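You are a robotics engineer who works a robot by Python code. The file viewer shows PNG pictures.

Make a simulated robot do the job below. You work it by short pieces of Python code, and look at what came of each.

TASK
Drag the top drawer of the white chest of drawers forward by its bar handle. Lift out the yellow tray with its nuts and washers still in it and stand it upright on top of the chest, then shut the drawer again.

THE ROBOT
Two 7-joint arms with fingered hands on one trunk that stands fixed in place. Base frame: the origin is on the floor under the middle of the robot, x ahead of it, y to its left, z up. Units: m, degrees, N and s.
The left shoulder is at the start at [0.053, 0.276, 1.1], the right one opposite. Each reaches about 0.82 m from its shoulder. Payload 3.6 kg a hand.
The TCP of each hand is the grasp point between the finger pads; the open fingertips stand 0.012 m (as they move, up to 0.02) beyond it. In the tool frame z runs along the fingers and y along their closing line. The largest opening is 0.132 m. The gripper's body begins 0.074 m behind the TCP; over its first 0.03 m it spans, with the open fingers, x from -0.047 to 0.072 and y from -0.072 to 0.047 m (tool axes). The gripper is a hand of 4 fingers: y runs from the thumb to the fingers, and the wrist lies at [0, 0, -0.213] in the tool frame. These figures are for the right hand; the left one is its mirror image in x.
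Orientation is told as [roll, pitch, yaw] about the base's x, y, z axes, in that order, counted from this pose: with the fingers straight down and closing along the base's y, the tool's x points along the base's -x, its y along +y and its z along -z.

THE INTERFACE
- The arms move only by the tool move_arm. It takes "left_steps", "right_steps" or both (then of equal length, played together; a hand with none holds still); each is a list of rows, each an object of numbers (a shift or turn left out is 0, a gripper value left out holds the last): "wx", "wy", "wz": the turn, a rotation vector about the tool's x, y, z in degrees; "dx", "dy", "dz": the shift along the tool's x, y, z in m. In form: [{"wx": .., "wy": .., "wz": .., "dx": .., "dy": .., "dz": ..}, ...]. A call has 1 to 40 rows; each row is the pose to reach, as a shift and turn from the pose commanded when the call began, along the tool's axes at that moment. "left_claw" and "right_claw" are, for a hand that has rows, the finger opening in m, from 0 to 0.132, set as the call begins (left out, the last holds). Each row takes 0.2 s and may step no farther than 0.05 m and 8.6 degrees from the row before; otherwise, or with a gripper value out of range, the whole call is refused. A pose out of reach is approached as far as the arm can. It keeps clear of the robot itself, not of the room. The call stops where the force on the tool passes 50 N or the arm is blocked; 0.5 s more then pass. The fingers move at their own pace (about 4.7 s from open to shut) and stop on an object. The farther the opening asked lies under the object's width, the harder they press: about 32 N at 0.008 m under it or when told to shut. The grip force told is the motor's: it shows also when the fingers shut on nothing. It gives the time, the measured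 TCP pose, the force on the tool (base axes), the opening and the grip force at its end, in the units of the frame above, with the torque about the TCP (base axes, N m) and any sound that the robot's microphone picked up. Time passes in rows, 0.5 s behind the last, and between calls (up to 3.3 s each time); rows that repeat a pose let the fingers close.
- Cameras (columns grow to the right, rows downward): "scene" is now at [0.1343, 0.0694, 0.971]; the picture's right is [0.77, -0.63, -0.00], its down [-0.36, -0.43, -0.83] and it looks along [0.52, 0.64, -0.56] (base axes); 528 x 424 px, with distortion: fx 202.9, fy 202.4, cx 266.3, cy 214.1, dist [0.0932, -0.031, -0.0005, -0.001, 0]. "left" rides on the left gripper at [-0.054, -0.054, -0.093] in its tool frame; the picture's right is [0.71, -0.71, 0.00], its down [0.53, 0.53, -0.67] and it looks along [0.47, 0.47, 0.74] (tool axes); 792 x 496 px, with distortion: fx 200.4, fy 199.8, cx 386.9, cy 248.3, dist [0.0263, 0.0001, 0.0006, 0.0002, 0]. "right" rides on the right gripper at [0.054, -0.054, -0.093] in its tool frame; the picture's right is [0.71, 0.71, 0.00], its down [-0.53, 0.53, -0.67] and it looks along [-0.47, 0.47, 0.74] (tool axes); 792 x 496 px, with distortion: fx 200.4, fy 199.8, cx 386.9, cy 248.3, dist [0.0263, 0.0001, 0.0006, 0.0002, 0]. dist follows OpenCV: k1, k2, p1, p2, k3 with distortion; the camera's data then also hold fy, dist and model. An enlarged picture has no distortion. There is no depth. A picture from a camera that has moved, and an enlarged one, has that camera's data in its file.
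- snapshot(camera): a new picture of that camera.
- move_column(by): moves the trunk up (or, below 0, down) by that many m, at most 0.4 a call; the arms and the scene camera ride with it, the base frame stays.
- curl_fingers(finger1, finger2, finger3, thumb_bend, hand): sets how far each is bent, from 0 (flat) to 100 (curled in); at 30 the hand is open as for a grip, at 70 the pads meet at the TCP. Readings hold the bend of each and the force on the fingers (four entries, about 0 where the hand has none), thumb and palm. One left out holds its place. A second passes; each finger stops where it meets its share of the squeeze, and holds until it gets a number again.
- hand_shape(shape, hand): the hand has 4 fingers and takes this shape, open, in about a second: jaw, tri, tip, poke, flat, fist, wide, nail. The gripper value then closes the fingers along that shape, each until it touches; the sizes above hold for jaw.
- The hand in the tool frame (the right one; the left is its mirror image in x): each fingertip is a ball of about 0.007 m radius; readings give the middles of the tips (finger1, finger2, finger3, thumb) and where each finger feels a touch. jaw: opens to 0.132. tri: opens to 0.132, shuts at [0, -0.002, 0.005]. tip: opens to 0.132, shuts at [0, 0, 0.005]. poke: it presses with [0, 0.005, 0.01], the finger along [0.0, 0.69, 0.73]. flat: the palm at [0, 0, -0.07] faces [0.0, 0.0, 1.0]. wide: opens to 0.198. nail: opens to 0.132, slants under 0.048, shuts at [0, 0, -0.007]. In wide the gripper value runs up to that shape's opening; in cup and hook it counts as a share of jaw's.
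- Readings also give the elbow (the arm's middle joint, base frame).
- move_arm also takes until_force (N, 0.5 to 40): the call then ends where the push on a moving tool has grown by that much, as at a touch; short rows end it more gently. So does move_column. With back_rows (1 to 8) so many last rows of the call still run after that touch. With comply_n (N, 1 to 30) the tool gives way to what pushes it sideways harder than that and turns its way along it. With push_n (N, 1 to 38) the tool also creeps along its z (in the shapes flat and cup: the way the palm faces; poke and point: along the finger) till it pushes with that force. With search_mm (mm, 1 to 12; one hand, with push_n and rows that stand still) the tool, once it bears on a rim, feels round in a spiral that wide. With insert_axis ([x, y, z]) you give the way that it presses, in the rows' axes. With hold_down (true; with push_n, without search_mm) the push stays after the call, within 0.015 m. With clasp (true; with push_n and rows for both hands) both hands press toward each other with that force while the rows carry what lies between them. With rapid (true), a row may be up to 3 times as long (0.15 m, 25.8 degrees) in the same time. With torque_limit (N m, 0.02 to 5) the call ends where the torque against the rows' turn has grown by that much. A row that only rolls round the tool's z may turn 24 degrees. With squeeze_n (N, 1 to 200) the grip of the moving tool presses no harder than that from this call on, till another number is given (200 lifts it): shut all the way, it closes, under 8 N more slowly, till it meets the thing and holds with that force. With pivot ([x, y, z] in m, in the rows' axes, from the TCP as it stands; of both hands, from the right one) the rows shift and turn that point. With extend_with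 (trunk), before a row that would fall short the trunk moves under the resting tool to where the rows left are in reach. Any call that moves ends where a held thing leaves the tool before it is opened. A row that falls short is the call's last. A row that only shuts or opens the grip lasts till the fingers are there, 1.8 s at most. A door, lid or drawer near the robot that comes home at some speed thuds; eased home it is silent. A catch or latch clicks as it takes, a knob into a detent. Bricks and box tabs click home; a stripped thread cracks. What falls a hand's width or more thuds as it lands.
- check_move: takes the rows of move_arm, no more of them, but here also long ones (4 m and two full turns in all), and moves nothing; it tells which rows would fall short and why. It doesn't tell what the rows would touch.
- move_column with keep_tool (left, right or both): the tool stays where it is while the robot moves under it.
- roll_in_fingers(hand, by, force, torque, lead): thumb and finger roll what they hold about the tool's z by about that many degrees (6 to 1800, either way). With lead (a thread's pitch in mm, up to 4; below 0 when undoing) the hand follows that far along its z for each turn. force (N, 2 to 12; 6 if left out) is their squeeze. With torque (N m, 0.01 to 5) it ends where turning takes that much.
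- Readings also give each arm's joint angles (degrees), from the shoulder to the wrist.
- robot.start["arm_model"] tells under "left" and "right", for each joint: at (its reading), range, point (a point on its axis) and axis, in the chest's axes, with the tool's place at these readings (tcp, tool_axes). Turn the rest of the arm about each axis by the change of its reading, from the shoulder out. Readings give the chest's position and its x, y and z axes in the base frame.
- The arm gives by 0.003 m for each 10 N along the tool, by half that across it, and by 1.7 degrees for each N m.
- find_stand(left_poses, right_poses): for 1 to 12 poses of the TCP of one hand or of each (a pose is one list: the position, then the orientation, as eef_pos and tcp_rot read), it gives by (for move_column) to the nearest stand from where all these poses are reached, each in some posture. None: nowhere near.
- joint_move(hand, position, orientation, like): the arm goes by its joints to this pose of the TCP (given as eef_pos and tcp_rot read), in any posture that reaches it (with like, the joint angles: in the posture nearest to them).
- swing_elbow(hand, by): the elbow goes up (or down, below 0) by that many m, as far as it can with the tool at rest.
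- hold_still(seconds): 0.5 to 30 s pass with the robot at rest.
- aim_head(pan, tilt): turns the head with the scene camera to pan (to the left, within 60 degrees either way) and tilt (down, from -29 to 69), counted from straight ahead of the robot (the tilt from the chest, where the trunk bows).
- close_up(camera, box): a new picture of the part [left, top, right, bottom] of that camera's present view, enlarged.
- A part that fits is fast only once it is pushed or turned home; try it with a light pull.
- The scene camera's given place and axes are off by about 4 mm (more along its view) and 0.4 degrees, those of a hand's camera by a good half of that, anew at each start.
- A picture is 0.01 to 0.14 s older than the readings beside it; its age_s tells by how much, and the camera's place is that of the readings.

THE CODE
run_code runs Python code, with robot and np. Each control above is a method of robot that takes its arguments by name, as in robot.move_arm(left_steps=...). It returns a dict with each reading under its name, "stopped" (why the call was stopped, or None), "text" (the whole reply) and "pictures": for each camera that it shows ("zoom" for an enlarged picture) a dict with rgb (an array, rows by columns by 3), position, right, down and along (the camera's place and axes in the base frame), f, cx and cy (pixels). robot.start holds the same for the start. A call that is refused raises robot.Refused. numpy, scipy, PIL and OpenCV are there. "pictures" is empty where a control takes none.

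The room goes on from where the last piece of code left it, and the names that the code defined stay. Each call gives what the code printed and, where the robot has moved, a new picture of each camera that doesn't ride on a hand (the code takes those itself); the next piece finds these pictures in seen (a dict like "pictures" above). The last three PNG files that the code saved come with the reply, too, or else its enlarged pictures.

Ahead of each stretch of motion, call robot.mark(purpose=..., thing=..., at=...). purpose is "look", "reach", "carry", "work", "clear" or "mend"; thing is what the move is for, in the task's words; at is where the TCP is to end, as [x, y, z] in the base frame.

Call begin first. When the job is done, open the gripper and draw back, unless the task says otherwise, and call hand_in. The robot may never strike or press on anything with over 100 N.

Request:
begin()

```text
The code runs in /workdir/runs/start0.
time: 0.0
left_eef_pos: [0.2865, 0.3857, 1.1355]
left_tcp_rot: [-0.1, 0.0, 0.0]
left_ft_force: [-0.4, -0.1, 0.0]
left_moment: [-0.05, -0.02, 0.0]
left_gripper_width: 0.1321
left_gripper_force: 0.1
left_shape: jaw
left_bend: [30.0, 30.0, 30.0, 30.0]
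left_finger forces: [0.1, 0.0, 0.0, 0.0, 0.0, 0.1]
left_fingertips: [[-0.0731, 0.0001, 0.0052], [-0.0003, 0.0734, 0.0044], [0.0727, -0.0002, 0.005], [-0.0003, -0.0732, 0.0048]]
left_joint angles: [94.0, 102.2, -46.7, 118.2, -51.5, 115.2, -39.9]
left_elbow: [0.1055, 0.5675, 1.2117]
right_eef_pos: [0.3515, 0.0497, 1.063]
right_tcp_rot: [0.0, 0.1, 0.0]
right_ft_force: [-0.4, 0.1, 0.4]
right_moment: [0.02, 0.06, 0.01]
right_gripper_width: 0.132
right_gripper_force: 0.1
right_shape: jaw
right_bend: [30.0, 30.0, 30.0, 30.0]
right_finger forces: [0.1, 0.0, 0.1, 0.1, 0.0, 0.1]
right_fingertips: [[0.0718, -0.0003, 0.0043], [0.0001, 0.0718, 0.0046], [-0.0722, 0.0008, 0.0046], [0.0004, -0.0726, 0.005]]
right_joint angles: [103.5, 15.0, -49.6, 87.8, 98.6, -112.7, 7.4]
right_elbow: [0.3588, -0.2188, 1.1614]
trunk travel left (down, up): [-0.358, 0.318]
chest position: [0.0131, -0.0001, 1.0816]
chest axes: [[0.9983, 0.0003, -0.0589], [-0.0003, 1.0, -0.0001], [0.0589, 0.0001, 0.9983]]
head pan, tilt: [50.7, 34.1]
at 0 s; pictures: scene
```

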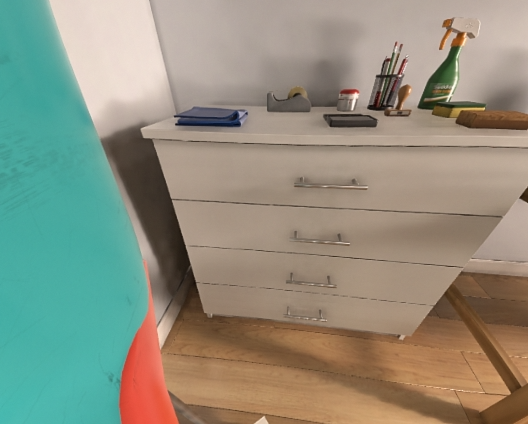

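```python
from PIL import Image
import cv2, json
print(robot.start.keys())
print(robot.start['arm_model'])
def save(p,name,scale=1):
    im=Image.fromarray(np.asarray(p['rgb']).astype(np.uint8))
    if scale!=1: im=im.resize((int(im.width*scale),int(im.height*scale)),Image.LANCZOS)
    im.save(name)
P0={}
for c in ['scene','left','right']:
    r=robot.snapshot(camera=c)
    p=r['pictures'][c]; P0[c]=p
    print(c,{k:v for k,v in p.items() if k!='rgb'})
    save(p,f'{c}0.png',2)
```

```text
dict_keys(['stopped', 'text', 'time', 'left_eef_pos', 'left_tcp_rot', 'left_ft_force', 'left_moment', 'left_gripper_width', 'left_gripper_force', 'left_shape', 'left_bend', 'left_finger forces', 'left_fingertips', 'left_joint angles', 'left_elbow', 'right_eef_pos', 'right_tcp_rot', 'right_ft_force', 'right_moment', 'right_gripper_width', 'right_gripper_force', 'right_shape', 'right_bend', 'right_finger forces', 'right_fingertips', 'right_joint angles', 'right_elbow', 'trunk travel left (down, up)', 'chest position', 'chest axes', 'head pan, tilt', 'pictures', 'arm_model'])
{'left': {'at': [93.97, 102.16, -46.74, 118.18, -51.54, 115.25, -39.93], 'range': [[-66.0, 170.0], [-23.0, 147.0], [-147.0, 147.0], [2.0, 144.0], [-164.0, 164.0], [-115.0, 115.0], [-172.0, 172.0]], 'point': [[0.0191, 0.2145, 0.0015], [0.0391, 0.2762, 0.022], [0.0473, 0.3651, 0.0501], [0.0861, 0.5644, 0.1356], [0.1487, 0.5211, 0.1951], [0.2573, 0.3853, 0.2852], [0.2606, 0.3853, 0.2303]], 'axis': [[0.0002, -0.9553, -0.2956], [-0.0699, -0.2949, 0.953], [-0.0873, -0.9498, -0.3003], [0.7319, 0.1434, -0.6662], [-0.5545, 0.6935, -0.46], [0.7653, 0.6421, 0.0454], [-0.0591, -0.0002, 0.9983]], 'slides': [False, False, False, False, False, False, False], 'tcp': [0.2699, 0.3853, 0.0727], 'tool_axes': [[-0.9983, -0.0004, -0.0591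], [-0.0004, 1.0, 0.0002], [0.0591, 0.0002, -0.9983]]}, 'right': {'at': [103.47, 15.03, -49.63, 87.77, 98.62, -112.71, 7.35], 'range': [[-66.0, 170.0], [-23.0, 147.0], [-147.0, 147.0], [2.0, 144.0], [-164.0, 164.0], [-115.0, 115.0], [-172.0, 172.0]], 'point': [[0.0191, -0.2147, 0.0014], [0.0386, -0.2754, 0.0251], [0.1296, -0.2655, 0.045], [0.3366, -0.2161, 0.1021], [0.3521, -0.1297, 0.1427], [0.3244, 0.0494, 0.2168], [0.3277, 0.0494, 0.1619]], 'axis': [[-0.0002, -0.9554, 0.2955], [0.2336, -0.2873, -0.9289], [0.9717, 0.1048, 0.2119], [-0.1543, -0.3978, 0.9044], [-0.1411, 0.9149, 0.3783], [0.99, 0.1281, 0.0596], [0.06, 0.0001, -0.9982]], 'slides': [False, False, False, False, False, False, False], 'tcp': [0.3372, 0.0494, 0.0043], 'tool_axes': [[-0.9982, -0.0001, -0.06], [-0.0001, 1.0, 0.0001], [0.06, 0.0001, -0.9982]]}}
scene {'position': array([0.1343, 0.0694, 0.971 ]), 'right': array([ 7.741e-01, -6.331e-01, -6.000e-04]), 'down': array([-0.3551, -0.4335, -0.8282]), 'along': array([ 0.5241,  0.6413, -0.5604]), 'f': 202.9, 'cx': 266.3, 'cy': 214.1, 'fy': 202.4, 'dist': array([ 0.0932, -0.031 , -0.0005, -0.001 ,  0.    ]), 'model': 'radial', 'age_s': 0.089}
left {'position': array([0.3406, 0.3324, 1.2276]), 'right': array([-0.7063, -0.7079,  0.0013]), 'down': array([-0.5262,  0.5262,  0.6679]), 'along': array([-0.4735,  0.4712, -0.7442]), 'f': 200.4, 'cx': 386.9, 'cy': 248.3, 'fy': 199.8, 'dist': array([0.0263, 0.0001, 0.0006, 0.0002, 0.    ]), 'model': 'radial', 'age_s': 0.087}
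right {'position': array([ 0.2963, -0.0027,  1.1554]), 'right': array([-7.069e-01,  7.073e-01,  1.000e-04]), 'down': array([0.5262, 0.5258, 0.6683]), 'along': array([ 0.4726,  0.4725, -0.7439]), 'f': 200.4, 'cx': 386.9, 'cy': 248.3, 'fy': 199.8, 'dist': array([0.0263, 0.0001, 0.0006, 0.0002, 0.    ]), 'model': 'radial', 'age_s': 0.082}
at 0 s; pictures: scene0.png, left0.png, right0.png
```

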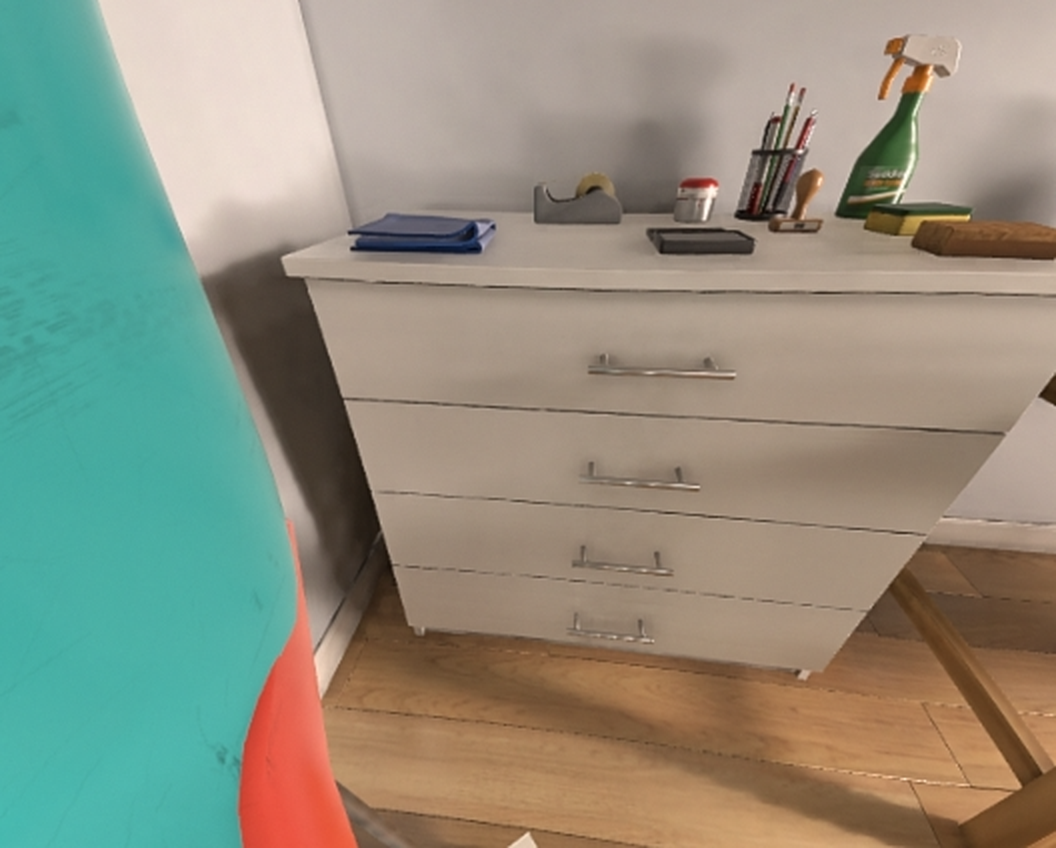

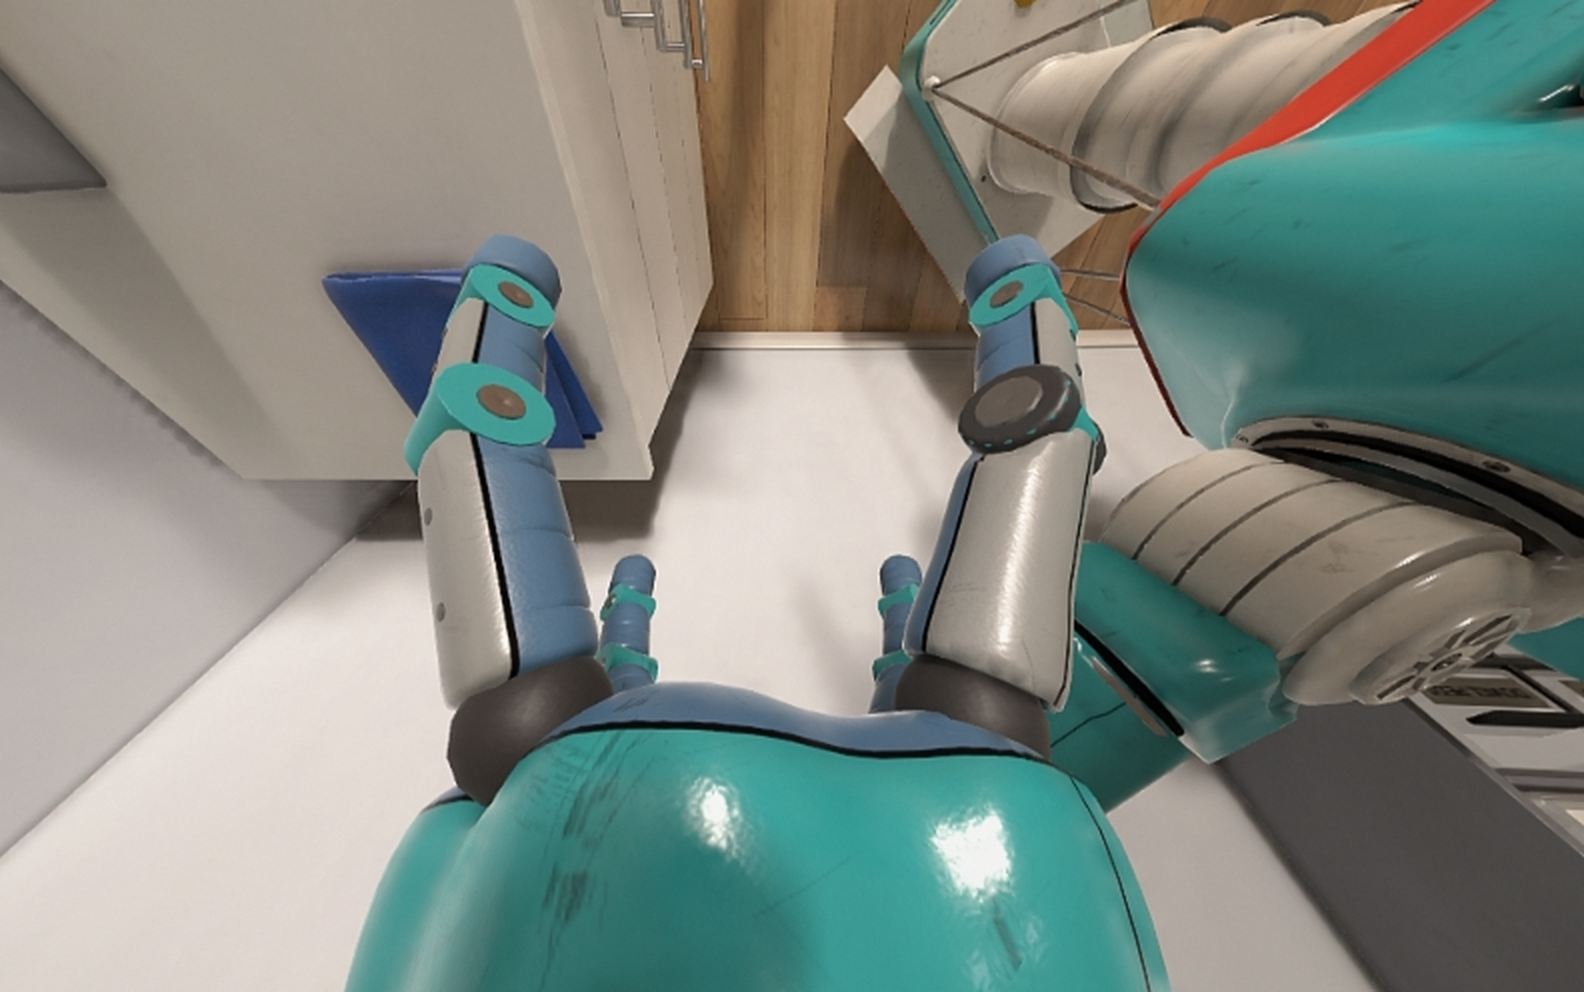

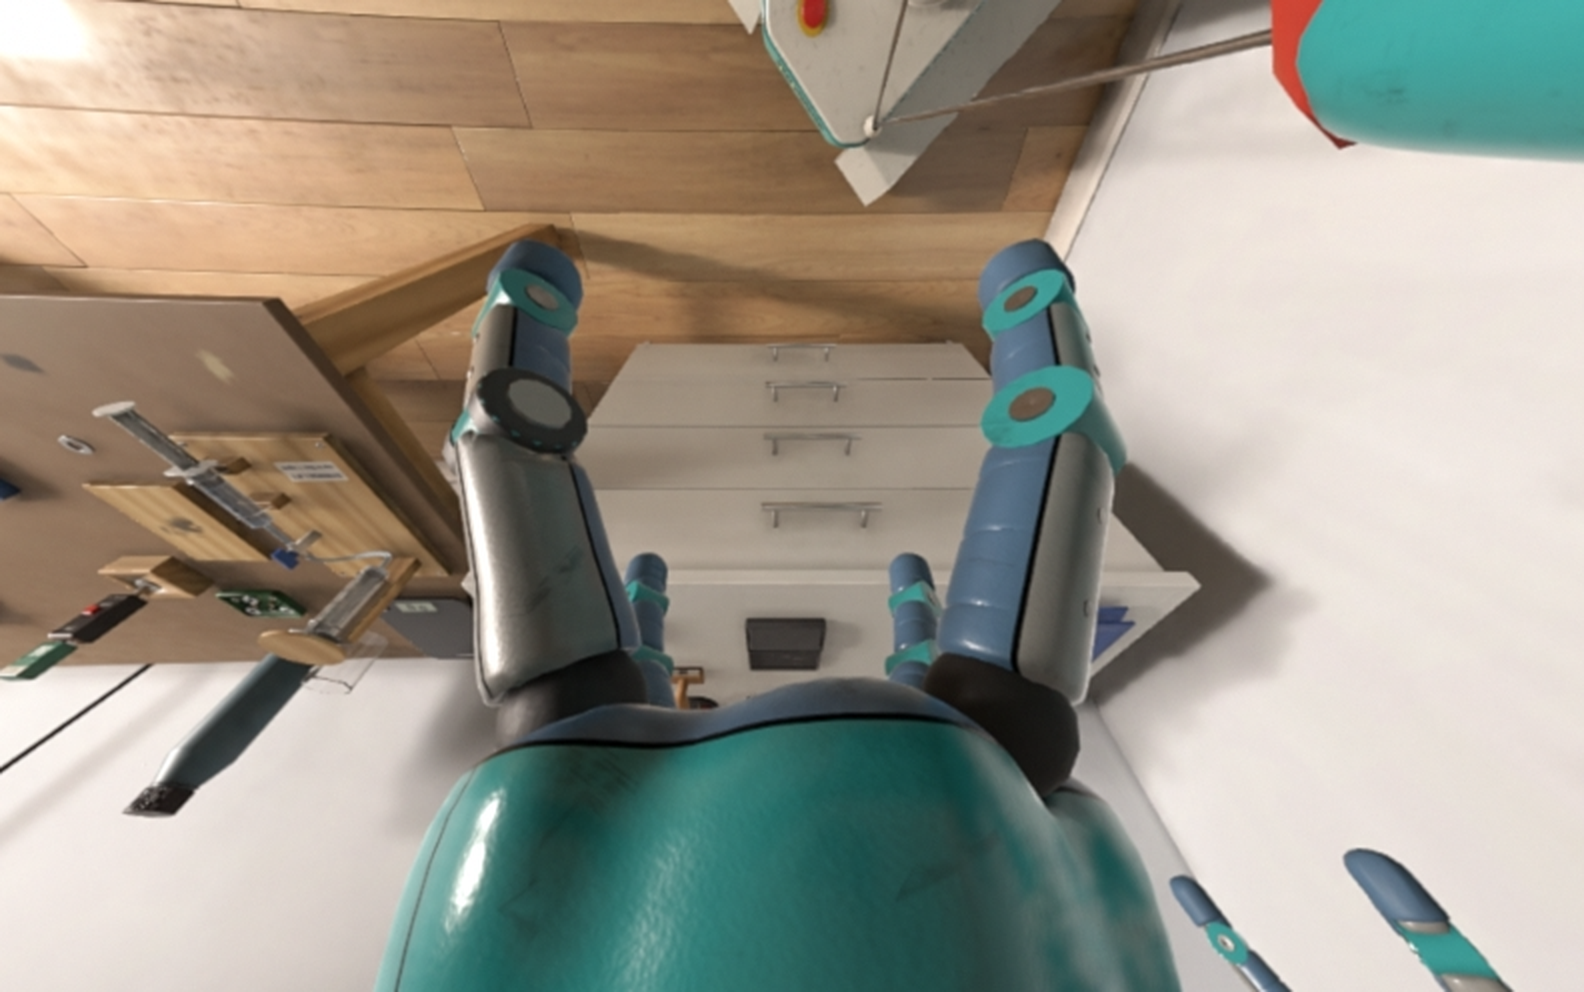

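```python
def ray(p,u,v):
    fy=p.get('fy',p['f'])
    if 'dist' in p and p['dist'] is not None and np.any(p['dist']):
        K=np.array([[p['f'],0,p['cx']],[0,fy,p['cy']],[0,0,1]])
        x,y=cv2.undistortPointsIter(np.array([[[u,v]]],float),K,np.array(p['dist']),None,None,(3,100,1e-9))[0,0]
    else:
        x,y=(u-p['cx'])/p['f'],(v-p['cy'])/fy
    d=np.array(p['along'])+x*np.array(p['right'])+y*np.array(p['down'])
    return np.array(p['position'],float),d/np.linalg.norm(d)
def tri(*rays):
    A=np.zeros((3,3));b=np.zeros(3)
    for o,d in rays:
        M=np.eye(3)-np.outer(d,d);A+=M;b+=M@o
    x=np.linalg.solve(A,b)
    return x,[round(float(np.linalg.norm(np.cross(x-o,d))),4) for o,d in rays]
def onz(r,z):
    o,d=r; return o+d*(z-o[2])/d[2]
def proj(p,X):
    X=np.atleast_2d(X)-np.array(p['position'])
    c=np.stack([X@p['right'],X@p['down'],X@p['along']],1)
    K=np.array([[p['f'],0,p['cx']],[0,p.get('fy',p['f']),p['cy']],[0,0,1]])
    D=np.array(p['dist'],float) if p.get('dist') is not None else np.zeros(5)
    return cv2.projectPoints(c.reshape(-1,1,3),np.zeros(3),np.zeros(3),K,D)[0].reshape(-1,2)
def zoom(cam,box,name):
    r=robot.close_up(camera=cam,box=box); p=r['pictures']['zoom']; save(p,name)
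    print(name,p['rgb'].shape,{k:v for k,v in p.items() if k!='rgb'})
    return p
Z1=zoom('scene',[280,155,380,215],'z1.png')
Z2=zoom('right',[365,235,455,285],'z2.png')
Z3=zoom('left',[290,0,380,56],'z3.png')
```

```text
z1.png (425, 528, 3) {'position': array([0.1343, 0.0694, 0.971 ]), 'right': array([ 7.741e-01, -6.331e-01, -6.000e-04]), 'down': array([-0.3551, -0.4335, -0.8282]), 'along': array([ 0.5241,  0.6413, -0.5604]), 'f': 1098.6, 'cx': -73.6, 'cy': 369.0, 'age_s': 0.089}
z2.png (498, 792, 3) {'position': array([ 0.2963, -0.0027,  1.1554]), 'right': array([-7.069e-01,  7.073e-01,  1.000e-04]), 'down': array([0.5262, 0.5258, 0.6683]), 'along': array([ 0.4726,  0.4725, -0.7439]), 'f': 1767.3, 'cx': 192.9, 'cy': 145.6, 'age_s': 0.082}
z3.png (498, 792, 3) {'position': array([0.3406, 0.3324, 1.2276]), 'right': array([-0.7063, -0.7079,  0.0013]), 'down': array([-0.5262,  0.5262,  0.6679]), 'along': array([-0.4735,  0.4712, -0.7442]), 'f': 1811.1, 'cx': 852.3, 'cy': 2184.4, 'age_s': 0.087}
at 0 s; pictures: z1.png, z2.png, z3.png
```

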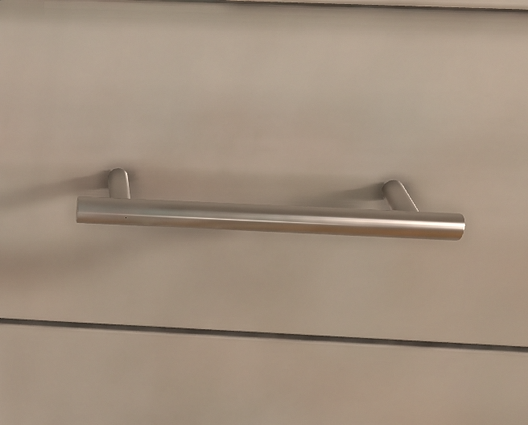

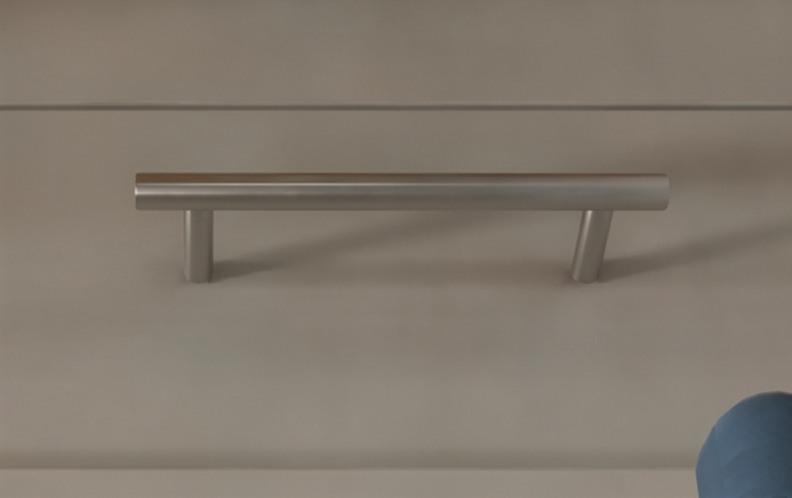

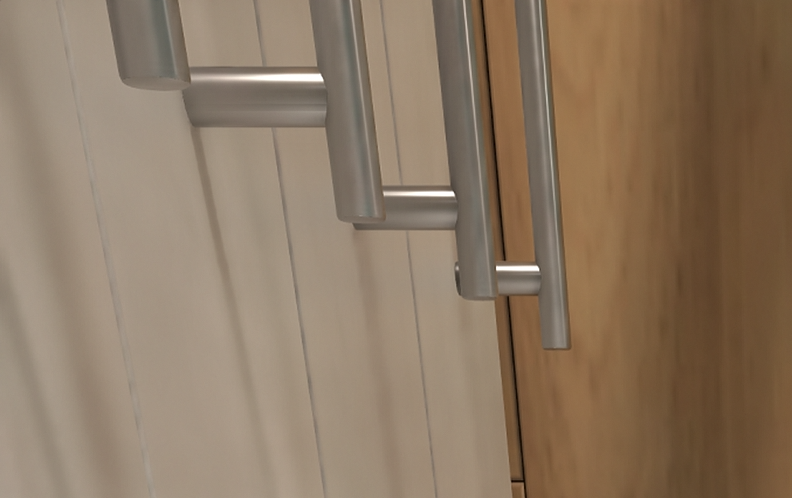

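```python
np.set_printoptions(precision=4,suppress=True)
print('bar left end',tri(ray(Z1,77,210),ray(Z2,668,191)),tri(ray(Z1,77,210),ray(Z2,668,191),ray(Z3,155,80)), tri(ray(Z2,668,191),ray(Z3,155,80)))
print('bar right end',tri(ray(Z1,464,227),ray(Z2,136,191)))
print('post L',tri(ray(Z1,119,178),ray(Z2,584,274)))
print('post R',tri(ray(Z1,393,189),ray(Z2,199,274)))
S,L,R=P0['scene'],P0['left'],P0['right']
print('top FL corner',tri(ray(S,282/2,259/2),ray(L,650/2,479/2),ray(R,1200/2,586/2)))
print('top BL corner',tri(ray(S,377/2,214/2),ray(L,243/2,478/2)))
Z4=zoom('scene',[125,85,265,175],'z4.png')
Z5=zoom('scene',[250,60,390,160],'z5.png')
Z6=zoom('scene',[370,0,528,160],'z6.png')
```

```text
bar left end (array([0.4562, 0.3615, 0.7632]), [0.0006, 0.0006]) (array([0.465 , 0.372 , 0.7548]), [0.0026, 0.0051, 0.0032]) (array([0.4653, 0.3744, 0.7503]), [0.0038, 0.0038])
bar right end (array([0.5719, 0.2482, 0.7618]), [0.0, 0.0])
post L (array([0.4969, 0.3742, 0.7619]), [0.0005, 0.0005])
post R (array([0.5848, 0.2886, 0.7608]), [0.0001, 0.0001])
top FL corner (array([0.2305, 0.6447, 0.8617]), [0.0042, 0.0021, 0.0046])
top BL corner (array([0.5289, 1.0069, 0.8496]), [0.0345, 0.0345])
z4.png (425, 528, 3) {'position': array([0.1343, 0.0694, 0.971 ]), 'right': array([ 0.7741, -0.6331, -0.0006]), 'down': array([-0.3551, -0.4335, -0.8282]), 'along': array([ 0.5241,  0.6413, -0.5604]), 'f': 795.7, 'cx': 532.6, 'cy': 532.1, 'age_s': 0.089}
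z5.png (425, 528, 3) {'position': array([0.1343, 0.0694, 0.971 ]), 'right': array([ 0.7741, -0.6331, -0.0006]), 'down': array([-0.3551, -0.4335, -0.8282]), 'along': array([ 0.5241,  0.6413, -0.5604]), 'f': 787.3, 'cx': 62.8, 'cy': 601.6, 'age_s': 0.089}
z6.png (425, 528, 3) {'position': array([0.1343, 0.0694, 0.971 ]), 'right': array([ 0.7741, -0.6331, -0.0006]), 'down': array([-0.3551, -0.4335, -0.8282]), 'along': array([ 0.5241,  0.6413, -0.5604]), 'f': 546.8, 'cx': -177.5, 'cy': 561.2, 'age_s': 0.089}
at 0 s; pictures: z4.png, z5.png, z6.png
```

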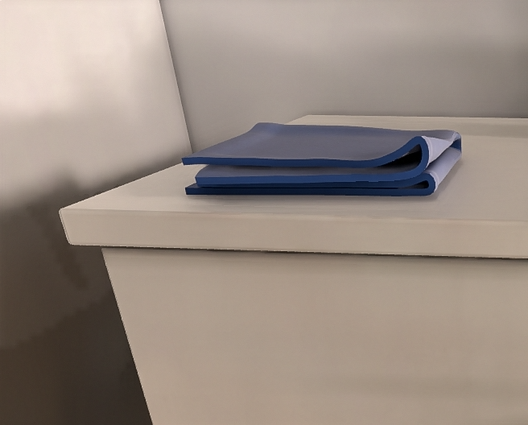

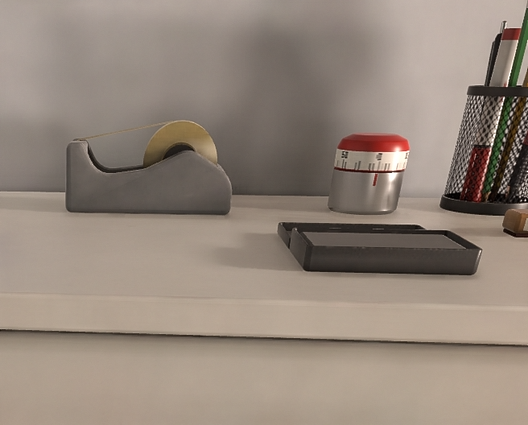

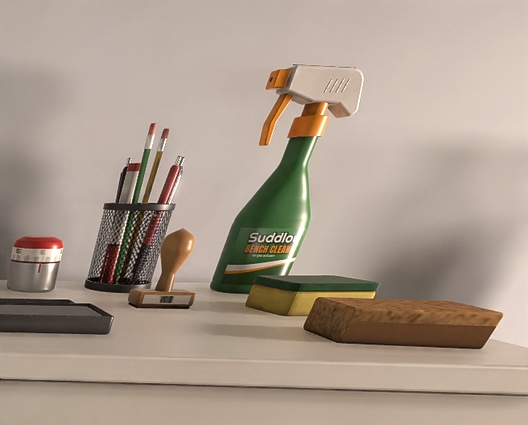

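```python
Z7=zoom('left',[270,195,360,251],'z7.png')
Z8=zoom('right',[535,275,625,331],'z8.png')
Z9=zoom('scene',[245,220,385,332],'z9.png')
```

```text
z7.png (498, 792, 3) {'position': array([0.3406, 0.3324, 1.2276]), 'right': array([-0.7063, -0.7079,  0.0013]), 'down': array([-0.5262,  0.5262,  0.6679]), 'along': array([-0.4735,  0.4712, -0.7442]), 'f': 1779.0, 'cx': 1029.5, 'cy': 474.0, 'age_s': 0.087}
z8.png (498, 792, 3) {'position': array([ 0.2963, -0.0027,  1.1554]), 'right': array([-0.7069,  0.7073,  0.0001]), 'down': array([0.5262, 0.5258, 0.6683]), 'along': array([ 0.4726,  0.4725, -0.7439]), 'f': 1794.0, 'cx': -1283.2, 'cy': -230.1, 'age_s': 0.082}
z9.png (425, 528, 3) {'position': array([0.1343, 0.0694, 0.971 ]), 'right': array([ 0.7741, -0.6331, -0.0006]), 'down': array([-0.3551, -0.4335, -0.8282]), 'along': array([ 0.5241,  0.6413, -0.5604]), 'f': 782.3, 'cx': 81.8, 'cy': -20.7, 'age_s': 0.089}
at 0 s; pictures: z7.png, z8.png, z9.png
```

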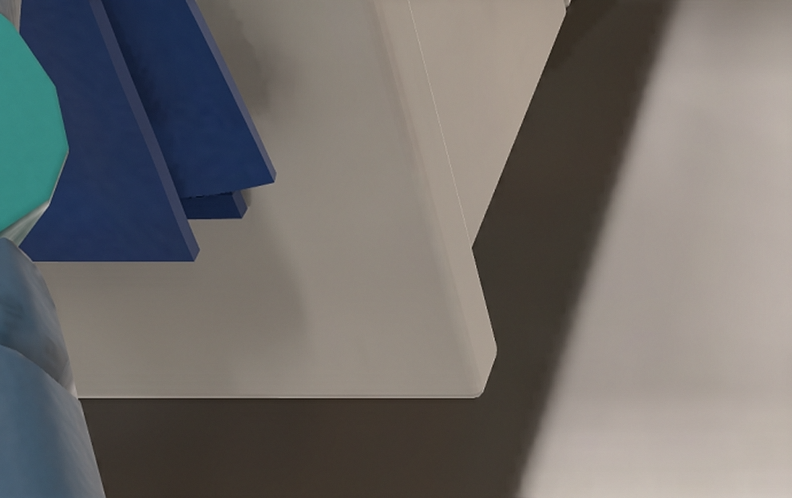

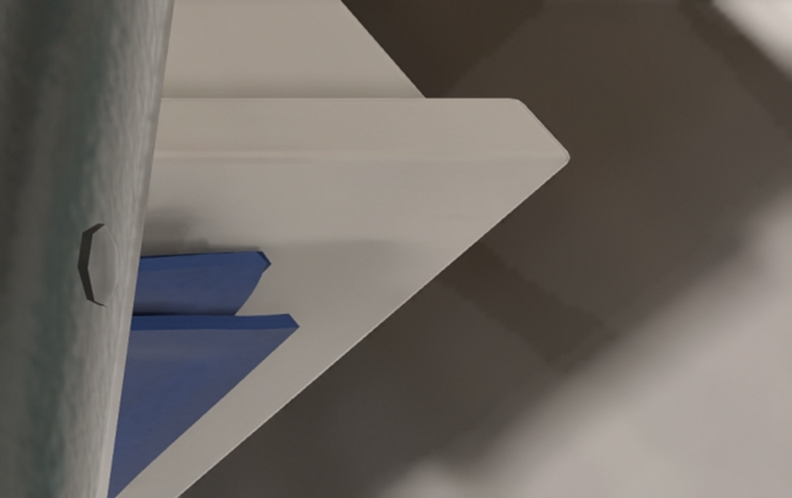

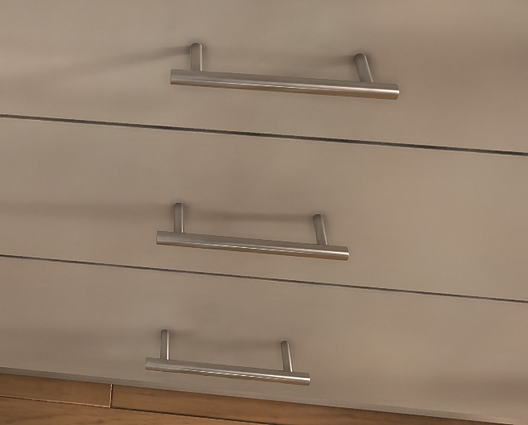

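```python
Z10=zoom('right',[350,163,462,233],'z10.png')
Z11=zoom('right',[325,275,455,357],'z11.png')
Z12=zoom('left',[0,40,340,253],'z12.png')
```

```text
z10.png (498, 792, 3) {'position': array([ 0.2963, -0.0027,  1.1554]), 'right': array([-0.7069,  0.7073,  0.0001]), 'down': array([0.5262, 0.5258, 0.6683]), 'along': array([ 0.4726,  0.4725, -0.7439]), 'f': 1421.0, 'cx': 261.3, 'cy': 605.4, 'age_s': 0.082}
z11.png (498, 792, 3) {'position': array([ 0.2963, -0.0027,  1.1554]), 'right': array([-0.7069,  0.7073,  0.0001]), 'down': array([0.5262, 0.5258, 0.6683]), 'along': array([ 0.4726,  0.4725, -0.7439]), 'f': 1225.2, 'cx': 377.1, 'cy': -163.1, 'age_s': 0.082}
z12.png (498, 792, 3) {'position': array([0.3406, 0.3324, 1.2276]), 'right': array([-0.7063, -0.7079,  0.0013]), 'down': array([-0.5262,  0.5262,  0.6679]), 'along': array([-0.4735,  0.4712, -0.7442]), 'f': 479.4, 'cx': 877.7, 'cy': 486.8, 'age_s': 0.087}
at 0 s; pictures: z10.png, z11.png, z12.png
```

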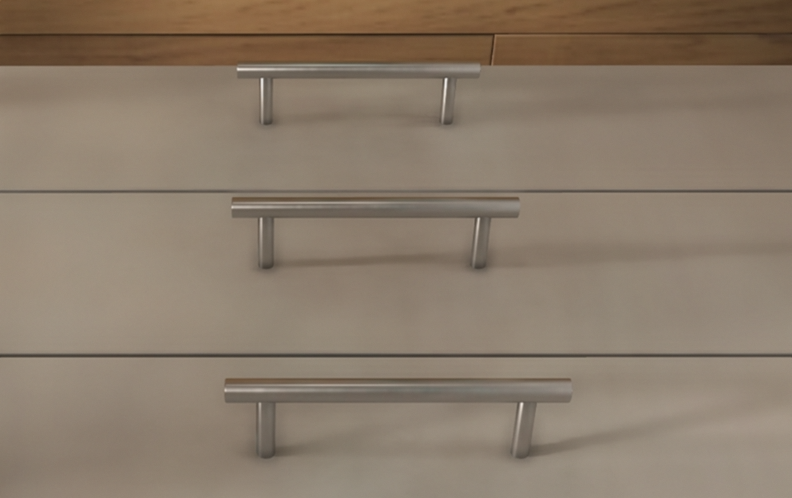

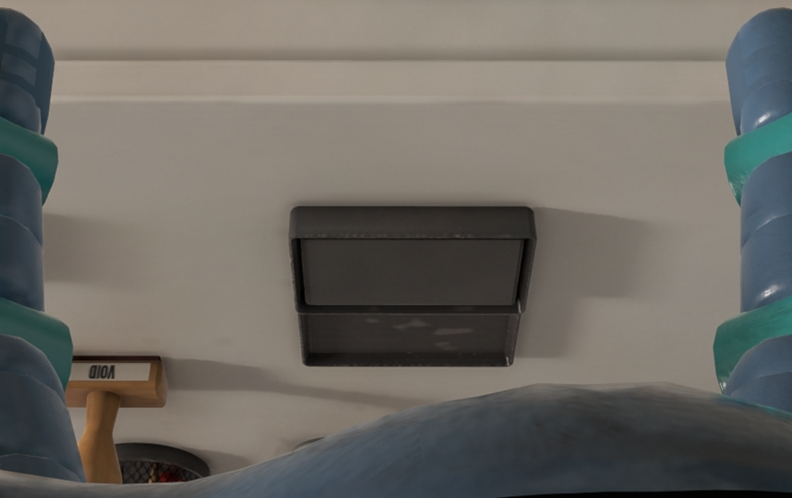

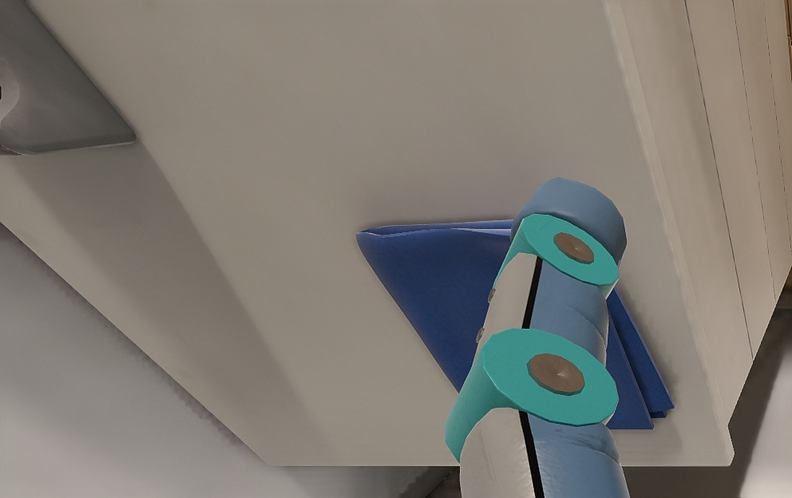

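```python
from scipy.optimize import least_squares
from scipy.spatial.transform import Rotation as Rot, Slerp
def corr(p,e):
    B=np.array([p['right'],p['down'],p['along']]).T
    B2=B@Rot.from_rotvec(e[3:]).as_matrix()
    q=dict(p); q['position']=np.array(p['position'])+B@e[:3]; q['right'],q['down'],q['along']=B2.T
    return q
def frame(a): return np.array([[np.cos(a),np.sin(a),0],[-np.sin(a),np.cos(a),0],[0,0,1]])
names=['a','nb','tc','hl','z1','dz','nf','hp','nt','tl','zt','zu','c1n','c1t','c1z','dn','dt']
x0=np.array([np.pi/4,.59,-.148,.084,.755,.19,.63,.064,.62,.293,.86,.835,.66,.23,.885,.88,.07])
def model(x):
    g=dict(zip(names,x)); F=frame(g['a']); W=lambda *v:F.T@np.array(v)
    o=[]
    Ls=[[('s',Z1,77,210),('r',Z2,668,191),('l',Z3,155,81)],[('s',Z9,171,76),('r',Z10,572,391),('l',Z3,361,219)],[('s',Z9,157,237),('r',Z10,519,207),('l',Z3,479,297)],[('s',Z9,146,364),('r',Z10,480,71),('l',Z3,557,348)]]
    Rs=[[('s',Z1,464,227),('r',Z2,136,191)],[('s',Z9,399,92),('r',Z10,225,390)],[('s',Z9,349,254),('r',Z10,232,207)],[('s',Z9,310,379),('r',Z10,237,71)]]
    for i in range(4):
        for m in Ls[i]: o.append((W(g['nb'],g['tc']+g['hl'],g['z1']-i*g['dz']),)+m)
        for m in Rs[i]: o.append((W(g['nb'],g['tc']-g['hl'],g['z1']-i*g['dz']),)+m)
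    for m in [('s',Z1,119,178),('r',Z2,584,274)]: o.append((W(g['nf'],g['tc']+g['hp'],g['z1']),)+m)
    for m in [('s',Z1,393,189),('r',Z2,199,274)]: o.append((W(g['nf'],g['tc']-g['hp'],g['z1']),)+m)
    for m in [('s',Z4,58,209),('r',Z8,573,157),('l',Z7,481,398)]: o.append((W(g['nt'],g['tl'],g['zt']),)+m)
    for m in [('s',Z4,68,244),('r',Z8,518,98),('l',Z7,498,350)]: o.append((W(g['nt'],g['tl'],g['zu']),)+m)
    for m in [('s',Z4,182,157),('r',Z8,299,326),('l',Z7,195,261)]: o.append((W(g['c1n'],g['c1t'],g['c1z']),)+m)
    for m in [('s',Z5,66,212),('l',Z12,137,140)]: o.append((W(g['dn'],g['dt'],g['zt']),)+m)
    return o
sig={'s':[.003,.003,.006]+[np.radians(.35)]*3,'l':[.002,.002,.003]+[np.radians(.2)]*3,'r':[.002,.002,.003]+[np.radians(.2)]*3}
def res(x):
    k=len(names); E={'s':x[k:k+6],'l':x[k+6:k+12],'r':x[k+12:k+18]}
    r=[]
    for X,c,p,u,v in model(x[:k]): r+=list((proj(corr(p,E[c]),X)[0]-[u,v])/1.5)
    for c in E: r+=list(E[c]/sig[c])
    return np.array(r)
s=least_squares(res,np.r_[x0,np.zeros(18)],x_scale=.01)
sd=np.sqrt(np.diag(np.linalg.inv(s.jac.T@s.jac)))
k=len(names);G=dict(zip(names,s.x[:k]));E={'scene':s.x[k:k+6],'left':s.x[k+6:k+12],'right':s.x[k+12:k+18]}
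for i,nm in enumerate(names): print(nm,round(s.x[i],4),round(sd[i],4))
print(np.degrees(G['a']),E,np.abs(s.fun).max(),s.cost)
F=frame(G['a']); W=lambda *v:F.T@np.array(v,float); C=lambda X:F@np.array(X,float)
zt=G['zt']
print('BL',C(onz(ray(corr(Z12,E['left']),267,465),zt)))
print('cloth back right',C(onz(ray(corr(Z12,E['left']),356,234),zt+.02)),'cloth FR',C(onz(ray(corr(Z4,E['scene']),436,196),zt)))
for uv in [(533,207),(291,207)]: print('pad',C(onz(ray(corr(Z11,E['right']),*uv),zt)))
print('pad back',C(onz(ray(corr(Z11,E['right']),513,366),zt+.008)))
print('disp R',C(onz(ray(corr(Z5,E['scene']),230,214),zt)))
```

```text
a 0.7841 0.0038
nb 0.595 0.0025
tc -0.1473 0.0025
hl 0.0825 0.0006
z1 0.7621 0.0032
dz 0.1791 0.0016
nf 0.6312 0.0027
hp 0.0625 0.0005
nt 0.6193 0.0029
tl 0.2927 0.0037
zt 0.8686 0.0027
zu 0.8483 0.0029
c1n 0.6683 0.0031
c1t 0.2335 0.0035
c1z 0.8907 0.0026
dn 0.9313 0.005
dt 0.0346 0.0035
44.92623635125747 {'scene': array([-0.0026,  0.001 ,  0.0009,  0.013 ,  0.0015, -0.0046]), 'left': array([ 0.001 ,  0.0001, -0.0012, -0.0027, -0.003 , -0.003 ]), 'right': array([-0.0008,  0.0009,  0.002 , -0.0166, -0.0011,  0.0002])} 5.5837368508694 155.6085031058162
BL [1.0714 0.2934 0.8686]
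cloth back right [0.8144 0.0816 0.8886] cloth FR [0.6823 0.0745 0.8686]
pad [ 0.699  -0.1431  0.8686]
pad [ 0.6992 -0.2502  0.8686]
pad back [ 0.8413 -0.1418  0.8766]
disp R [ 0.9695 -0.1157  0.8686]
at 0 s; pictures: none, as the robot has not moved
```

```python
names=['a','nb','tc','hl','z1','z2','z3','z4','nf','hp','nt','tl','zt','zu','c1n','c1t','c1z','dn','dt']
x0=np.array([np.pi/4,.59,-.148,.084,.755,.58,.4,.22,.63,.064,.62,.293,.86,.835,.66,.23,.885,.88,.07])
def model(x):
    g=dict(zip(names,x)); F=frame(g['a']); W=lambda *v:F.T@np.array(v)
    o=[]
    Ls=[[('s',Z1,77,210),('r',Z2,668,191),('l',Z3,155,81)],[('s',Z9,171,76),('r',Z10,572,391),('l',Z3,361,219)],[('s',Z9,157,237),('r',Z10,519,207),('l',Z3,479,297)],[('s',Z9,146,364),('r',Z10,480,71),('l',Z3,557,348)]]
    Rs=[[('s',Z1,464,227),('r',Z2,136,191)],[('s',Z9,399,92),('r',Z10,225,390)],[('s',Z9,349,254),('r',Z10,232,207)],[('s',Z9,310,379),('r',Z10,237,71)]]
    for i in range(4):
        for m in Ls[i]: o.append((W(g['nb'],g['tc']+g['hl'],g[f'z{i+1}']),)+m)
        for m in Rs[i]: o.append((W(g['nb'],g['tc']-g['hl'],g[f'z{i+1}']),)+m)
    for m in [('s',Z1,119,178),('r',Z2,584,274)]: o.append((W(g['nf'],g['tc']+g['hp'],g['z1']),)+m)
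    for m in [('s',Z1,393,189),('r',Z2,199,274)]: o.append((W(g['nf'],g['tc']-g['hp'],g['z1']),)+m)
    for m in [('s',Z4,58,209),('r',Z8,573,157),('l',Z7,481,398)]: o.append((W(g['nt'],g['tl'],g['zt']),)+m)
    for m in [('s',Z4,68,244),('r',Z8,518,98),('l',Z7,498,350)]: o.append((W(g['nt'],g['tl'],g['zu']),)+m)
    for m in [('s',Z4,182,157),('r',Z8,299,326),('l',Z7,195,261)]: o.append((W(g['c1n'],g['c1t'],g['c1z']),)+m)
    for m in [('s',Z5,66,212),('l',Z12,137,140)]: o.append((W(g['dn'],g['dt'],g['zt']),)+m)
    return o
s=least_squares(res,np.r_[x0,np.zeros(18)],x_scale=.01)
sd=np.sqrt(np.diag(np.linalg.inv(s.jac.T@s.jac)))
k=len(names);G=dict(zip(names,s.x[:k]));E={'scene':s.x[k:k+6],'left':s.x[k+6:k+12],'right':s.x[k+12:k+18]}
for i,nm in enumerate(names): print(nm,round(s.x[i],4),round(sd[i],4))
print(np.degrees(G['a']),E,np.abs(s.fun).max(),s.cost)
F=frame(G['a']); W=lambda *v:F.T@np.array(v,float); C=lambda X:F@np.array(X,float)
zt=G['zt']
print('BL',C(onz(ray(corr(Z12,E['left']),267,465),zt)))
print('cloth back right',C(onz(ray(corr(Z12,E['left']),356,234),zt+.02)),'cloth FR',C(onz(ray(corr(Z4,E['scene']),436,196),zt)))
for uv in [(533,207),(291,207)]: print('pad',C(onz(ray(corr(Z11,E['right']),*uv),zt)))
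print('pad back',C(onz(ray(corr(Z11,E['right']),513,366),zt+.008)))
print('disp R',C(onz(ray(corr(Z5,E['scene']),230,214),zt)))
```

```text
a 0.7852 0.0038
nb 0.5945 0.0025
tc -0.1482 0.0025
hl 0.0839 0.0007
z1 0.753 0.0033
z2 0.577 0.0046
z3 0.3863 0.0063
z4 0.1825 0.0083
nf 0.6324 0.0027
hp 0.0635 0.0005
nt 0.6205 0.0029
tl 0.2975 0.0037
zt 0.8613 0.0028
zu 0.8409 0.0029
c1n 0.67 0.0031
c1t 0.2371 0.0035
c1z 0.8837 0.0027
dn 0.9337 0.005
dt 0.0353 0.0035
44.98783591770047 {'scene': array([-0.0035,  0.0008, -0.0026, -0.0027, -0.0011, -0.0024]), 'left': array([ 0.0008, -0.0009,  0.0016, -0.0043, -0.0008, -0.0002]), 'right': array([-0.0013,  0.0019, -0.    , -0.0049, -0.0022, -0.0011])} 1.4136564207793414 7.720184732344246
BL [1.0757 0.2961 0.8613]
cloth back right [0.817  0.0832 0.8813] cloth FR [0.6826 0.0761 0.8613]
pad [ 0.7009 -0.1439  0.8613]
pad [ 0.7012 -0.2523  0.8613]
pad back [ 0.8415 -0.1431  0.8693]
disp R [ 0.9367 -0.1127  0.8613]
at 0 s; pictures: none, as the robot has not moved
```

```python
for z in [.7,.75,.8,.85,.9]:
    print(z,C(onz(ray(R,277/2,299/2),z)),C(onz(ray(R,465/2,575/2),z)))
print('leg foot',C(onz(ray(R,555/2,226/2),0)))
R0=np.diag([-1.,1,-1])
def rpy2R(rpy): return Rot.from_euler('xyz',rpy,degrees=True).as_matrix()@R0
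def R2rpy(M): return Rot.from_matrix(M@R0.T).as_euler('xyz',degrees=True)
def pose(X,M): return [float(v) for v in list(X)+list(R2rpy(M))]
def toolR(tilt,roll,yaw=0):
    # z into the chest, tilted down by tilt; at roll 0 tool y points along +t (left)
    z=W(np.cos(np.radians(tilt)),0,-np.sin(np.radians(tilt))); y=W(0,1,0); x=np.cross(y,z)
    M=np.array([x,y,z]).T@Rot.from_euler('z',roll,degrees=True).as_matrix()
    return Rot.from_euler('z',yaw,degrees=True).as_matrix()@M
st=robot.start
def cur(h,r=None):
    r=r or st
    return np.array(r[h+'_eef_pos']),rpy2R(r[h+'_tcp_rot'])
def rows(X0,M0,ps):
    out=[]
    for X,M in ps:
        d=M0.T@(np.array(X)-X0); w=Rot.from_matrix(M0.T@M).as_rotvec(degrees=True)
        out.append(dict(dx=float(d[0]),dy=float(d[1]),dz=float(d[2]),wx=float(w[0]),wy=float(w[1]),wz=float(w[2])))
    return out
print(R2rpy(toolR(90,45)),R2rpy(toolR(90,-45)))
for h in ['left','right']:
  for tilt in [0,20,35,50]:
    for roll in [45]:
        M=toolR(tilt,roll)
        ps=[pose(W(n,G['tc'],G['z1']),M) for n in [.6,.5,.4,.3]]
        r=robot.find_stand(**{h+'_poses':ps})
        print(h,tilt,roll,r['text'])
```

```text
0.7 [ 0.3426 -0.7215  0.7   ] [ 0.8085 -0.7728  0.7   ]
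0.75 [ 0.3278 -0.6655  0.75  ] [ 0.7425 -0.7111  0.75  ]
0.8 [ 0.313  -0.6095  0.8   ] [ 0.6765 -0.6495  0.8   ]
0.85 [ 0.2982 -0.5535  0.85  ] [ 0.6106 -0.5879  0.85  ]
0.9 [ 0.2833 -0.4975  0.9   ] [ 0.5446 -0.5262  0.9   ]
leg foot [ 0.376  -0.7325  0.    ]
[ 0.      0.     -0.0122] [ 0.      0.     89.9878]
left 0 45 by: None
left 20 45 by: None
left 35 45 by: 0.1
left 50 45 by: 0.0
right 0 45 by: None
right 20 45 by: None
right 35 45 by: None
right 50 45 by: None
at 0 s; pictures: scene
```

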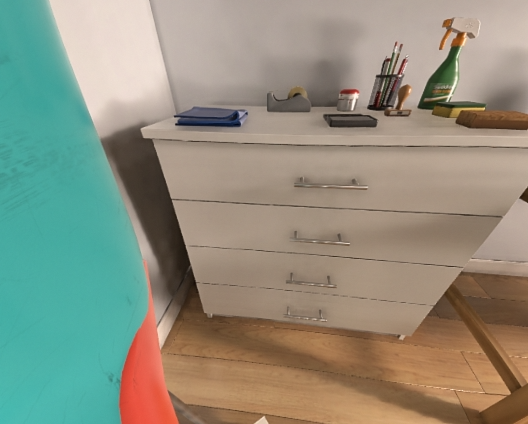

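```python
X0,M0=cur('left')
for tilt in [35,45,55]:
  for roll in [-135,-45,45,135]:
    M=toolR(tilt,roll)
    ps=[(W(.6,G['tc'],G['z1'])-.1*M[:,2],M)]+[(W(n,G['tc'],G['z1']),M) for n in [.6,.5,.45,.4,.35,.3,.25]]
    r=robot.check_move(left_steps=rows(X0,M0,ps))
    print(tilt,roll,r['text'][:600]);print()
print(r.keys())
```

```text
35 -135 left hand would fall short: row 1, 2, 3, 4, 5, 6, 7, 8 (row 1: joint 2, 4 at its end (1 is at the shoulder); short by 0.218 m and 100.0 degrees; the last pose is in reach with the trunk moved by 0.1 m; with extend_with the robot looks for a place from which the rows are in reach)
left fingertips at the last pose, as now bent (base frame): [[0.227, 0.091, 0.709], [0.3, 0.018, 0.708], [0.342, 0.06, 0.793], [0.269, 0.133, 0.793]]

35 -45 left hand would fall short: row 8 (row 8: the arm would meet the other arm; short by 0.05 m and 0.0 degrees; no clear posture reaches the last pose from here; it does with the tool turned by [-11.0, 11.0, 0.0] degrees about the base axes; with extend_with the robot looks for a place from which the rows are in reach)
left fingertips at the last pose, as now bent (base frame): [[0.269, 0.133, 0.793], [0.227, 0.091, 0.709], [0.3, 0.018, 0.708], [0.342, 0.06, 0.793]]

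35 45 left hand would fall short: row 8 (row 8: the arm would meet the other arm; short by 0.048 m and 0.0 degrees; the last pose is in reach with the trunk moved by 0.1 m; with extend_with the robot looks for a place from which the rows are in reach)
left fingertips at the last pose, as now bent (base frame): [[0.342, 0.06, 0.793], [0.269, 0.133, 0.793], [0.227, 0.091, 0.709], [0.3, 0.018, 0.708]]

35 135 left hand would fall short: row 8 (row 8: the arm would meet the other arm; short by 0.049 m and 0.0 degrees; no clear posture reaches the last pose from here; it does with the tool turned by [-3.0, 12.0, 9.0] degrees about the base axes; with extend_with the robot looks for a place from which the rows are in reach)
left fingertips at the last pose, as now bent (base frame): [[0.3, 0.018, 0.708], [0.342, 0.06, 0.793], [0.269, 0.133, 0.793], [0.227, 0.091, 0.709]]

45 -135 left hand would fall short: row 1, 4, 5, 6, 7, 8 (row 1: joint 4, 6 at its end (1 is at the shoulder); short by 0.17 m and 80.0 degrees; another posture of the arm reaches the last pose; with extend_with the robot looks for a place from which the rows are in reach)
left fingertips at the last pose, as now bent (base frame): [[0.222, 0.086, 0.714], [0.295, 0.013, 0.714], [0.347, 0.064, 0.787], [0.274, 0.137, 0.787]]

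45 -45 every row is in reach
left fingertips at the last pose, as now bent (base frame): [[0.274, 0.137, 0.787], [0.222, 0.086, 0.714], [0.295, 0.013, 0.714], [0.347, 0.064, 0.787]]

45 45 every row is in reach
left fingertips at the last pose, as now bent (base frame): [[0.347, 0.064, 0.787], [0.274, 0.137, 0.787], [0.222, 0.086, 0.714], [0.295, 0.013, 0.714]]

45 135 every row is in reach
left fingertips at the last pose, as now bent (base frame): [[0.295, 0.013, 0.714], [0.347, 0.064, 0.787], [0.274, 0.137, 0.787], [0.222, 0.086, 0.714]]

55 -135 left hand would fall short: row 5, 6, 7, 8 (row 5: joint 6, 7 at its end (1 is at the shoulder); short by 0.03 m and 0.0 degrees; another posture of the arm reaches the last pose; with extend_with the robot looks for a place from which the rows are in reach)
left fingertips at the last pose, as now bent (base frame): [[0.218, 0.081, 0.72], [0.291, 0.008, 0.72], [0.35, 0.068, 0.779], [0.277, 0.141, 0.779]]

55 -45 every row is in reach
left fingertips at the last pose, as now bent (base frame): [[0.277, 0.141, 0.779], [0.218, 0.081, 0.72], [0.291, 0.008, 0.72], [0.35, 0.068, 0.779]]

55 45 every row is in reach
left fingertips at the last pose, as now bent (base frame): [[0.35, 0.068, 0.779], [0.277, 0.141, 0.779], [0.218, 0.081, 0.72], [0.291, 0.008, 0.72]]

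55 135 every row is in reach
left fingertips at the last pose, as now bent (base frame): [[0.291, 0.008, 0.72], [0.35, 0.068, 0.779], [0.277, 0.141, 0.779], [0.218, 0.081, 0.72]]

dict_keys(['stopped', 'text', 'every row is in reach', 'left fingertips at the last pose, as now bent (base frame)', 'pictures'])
at 0 s; pictures: scene
```

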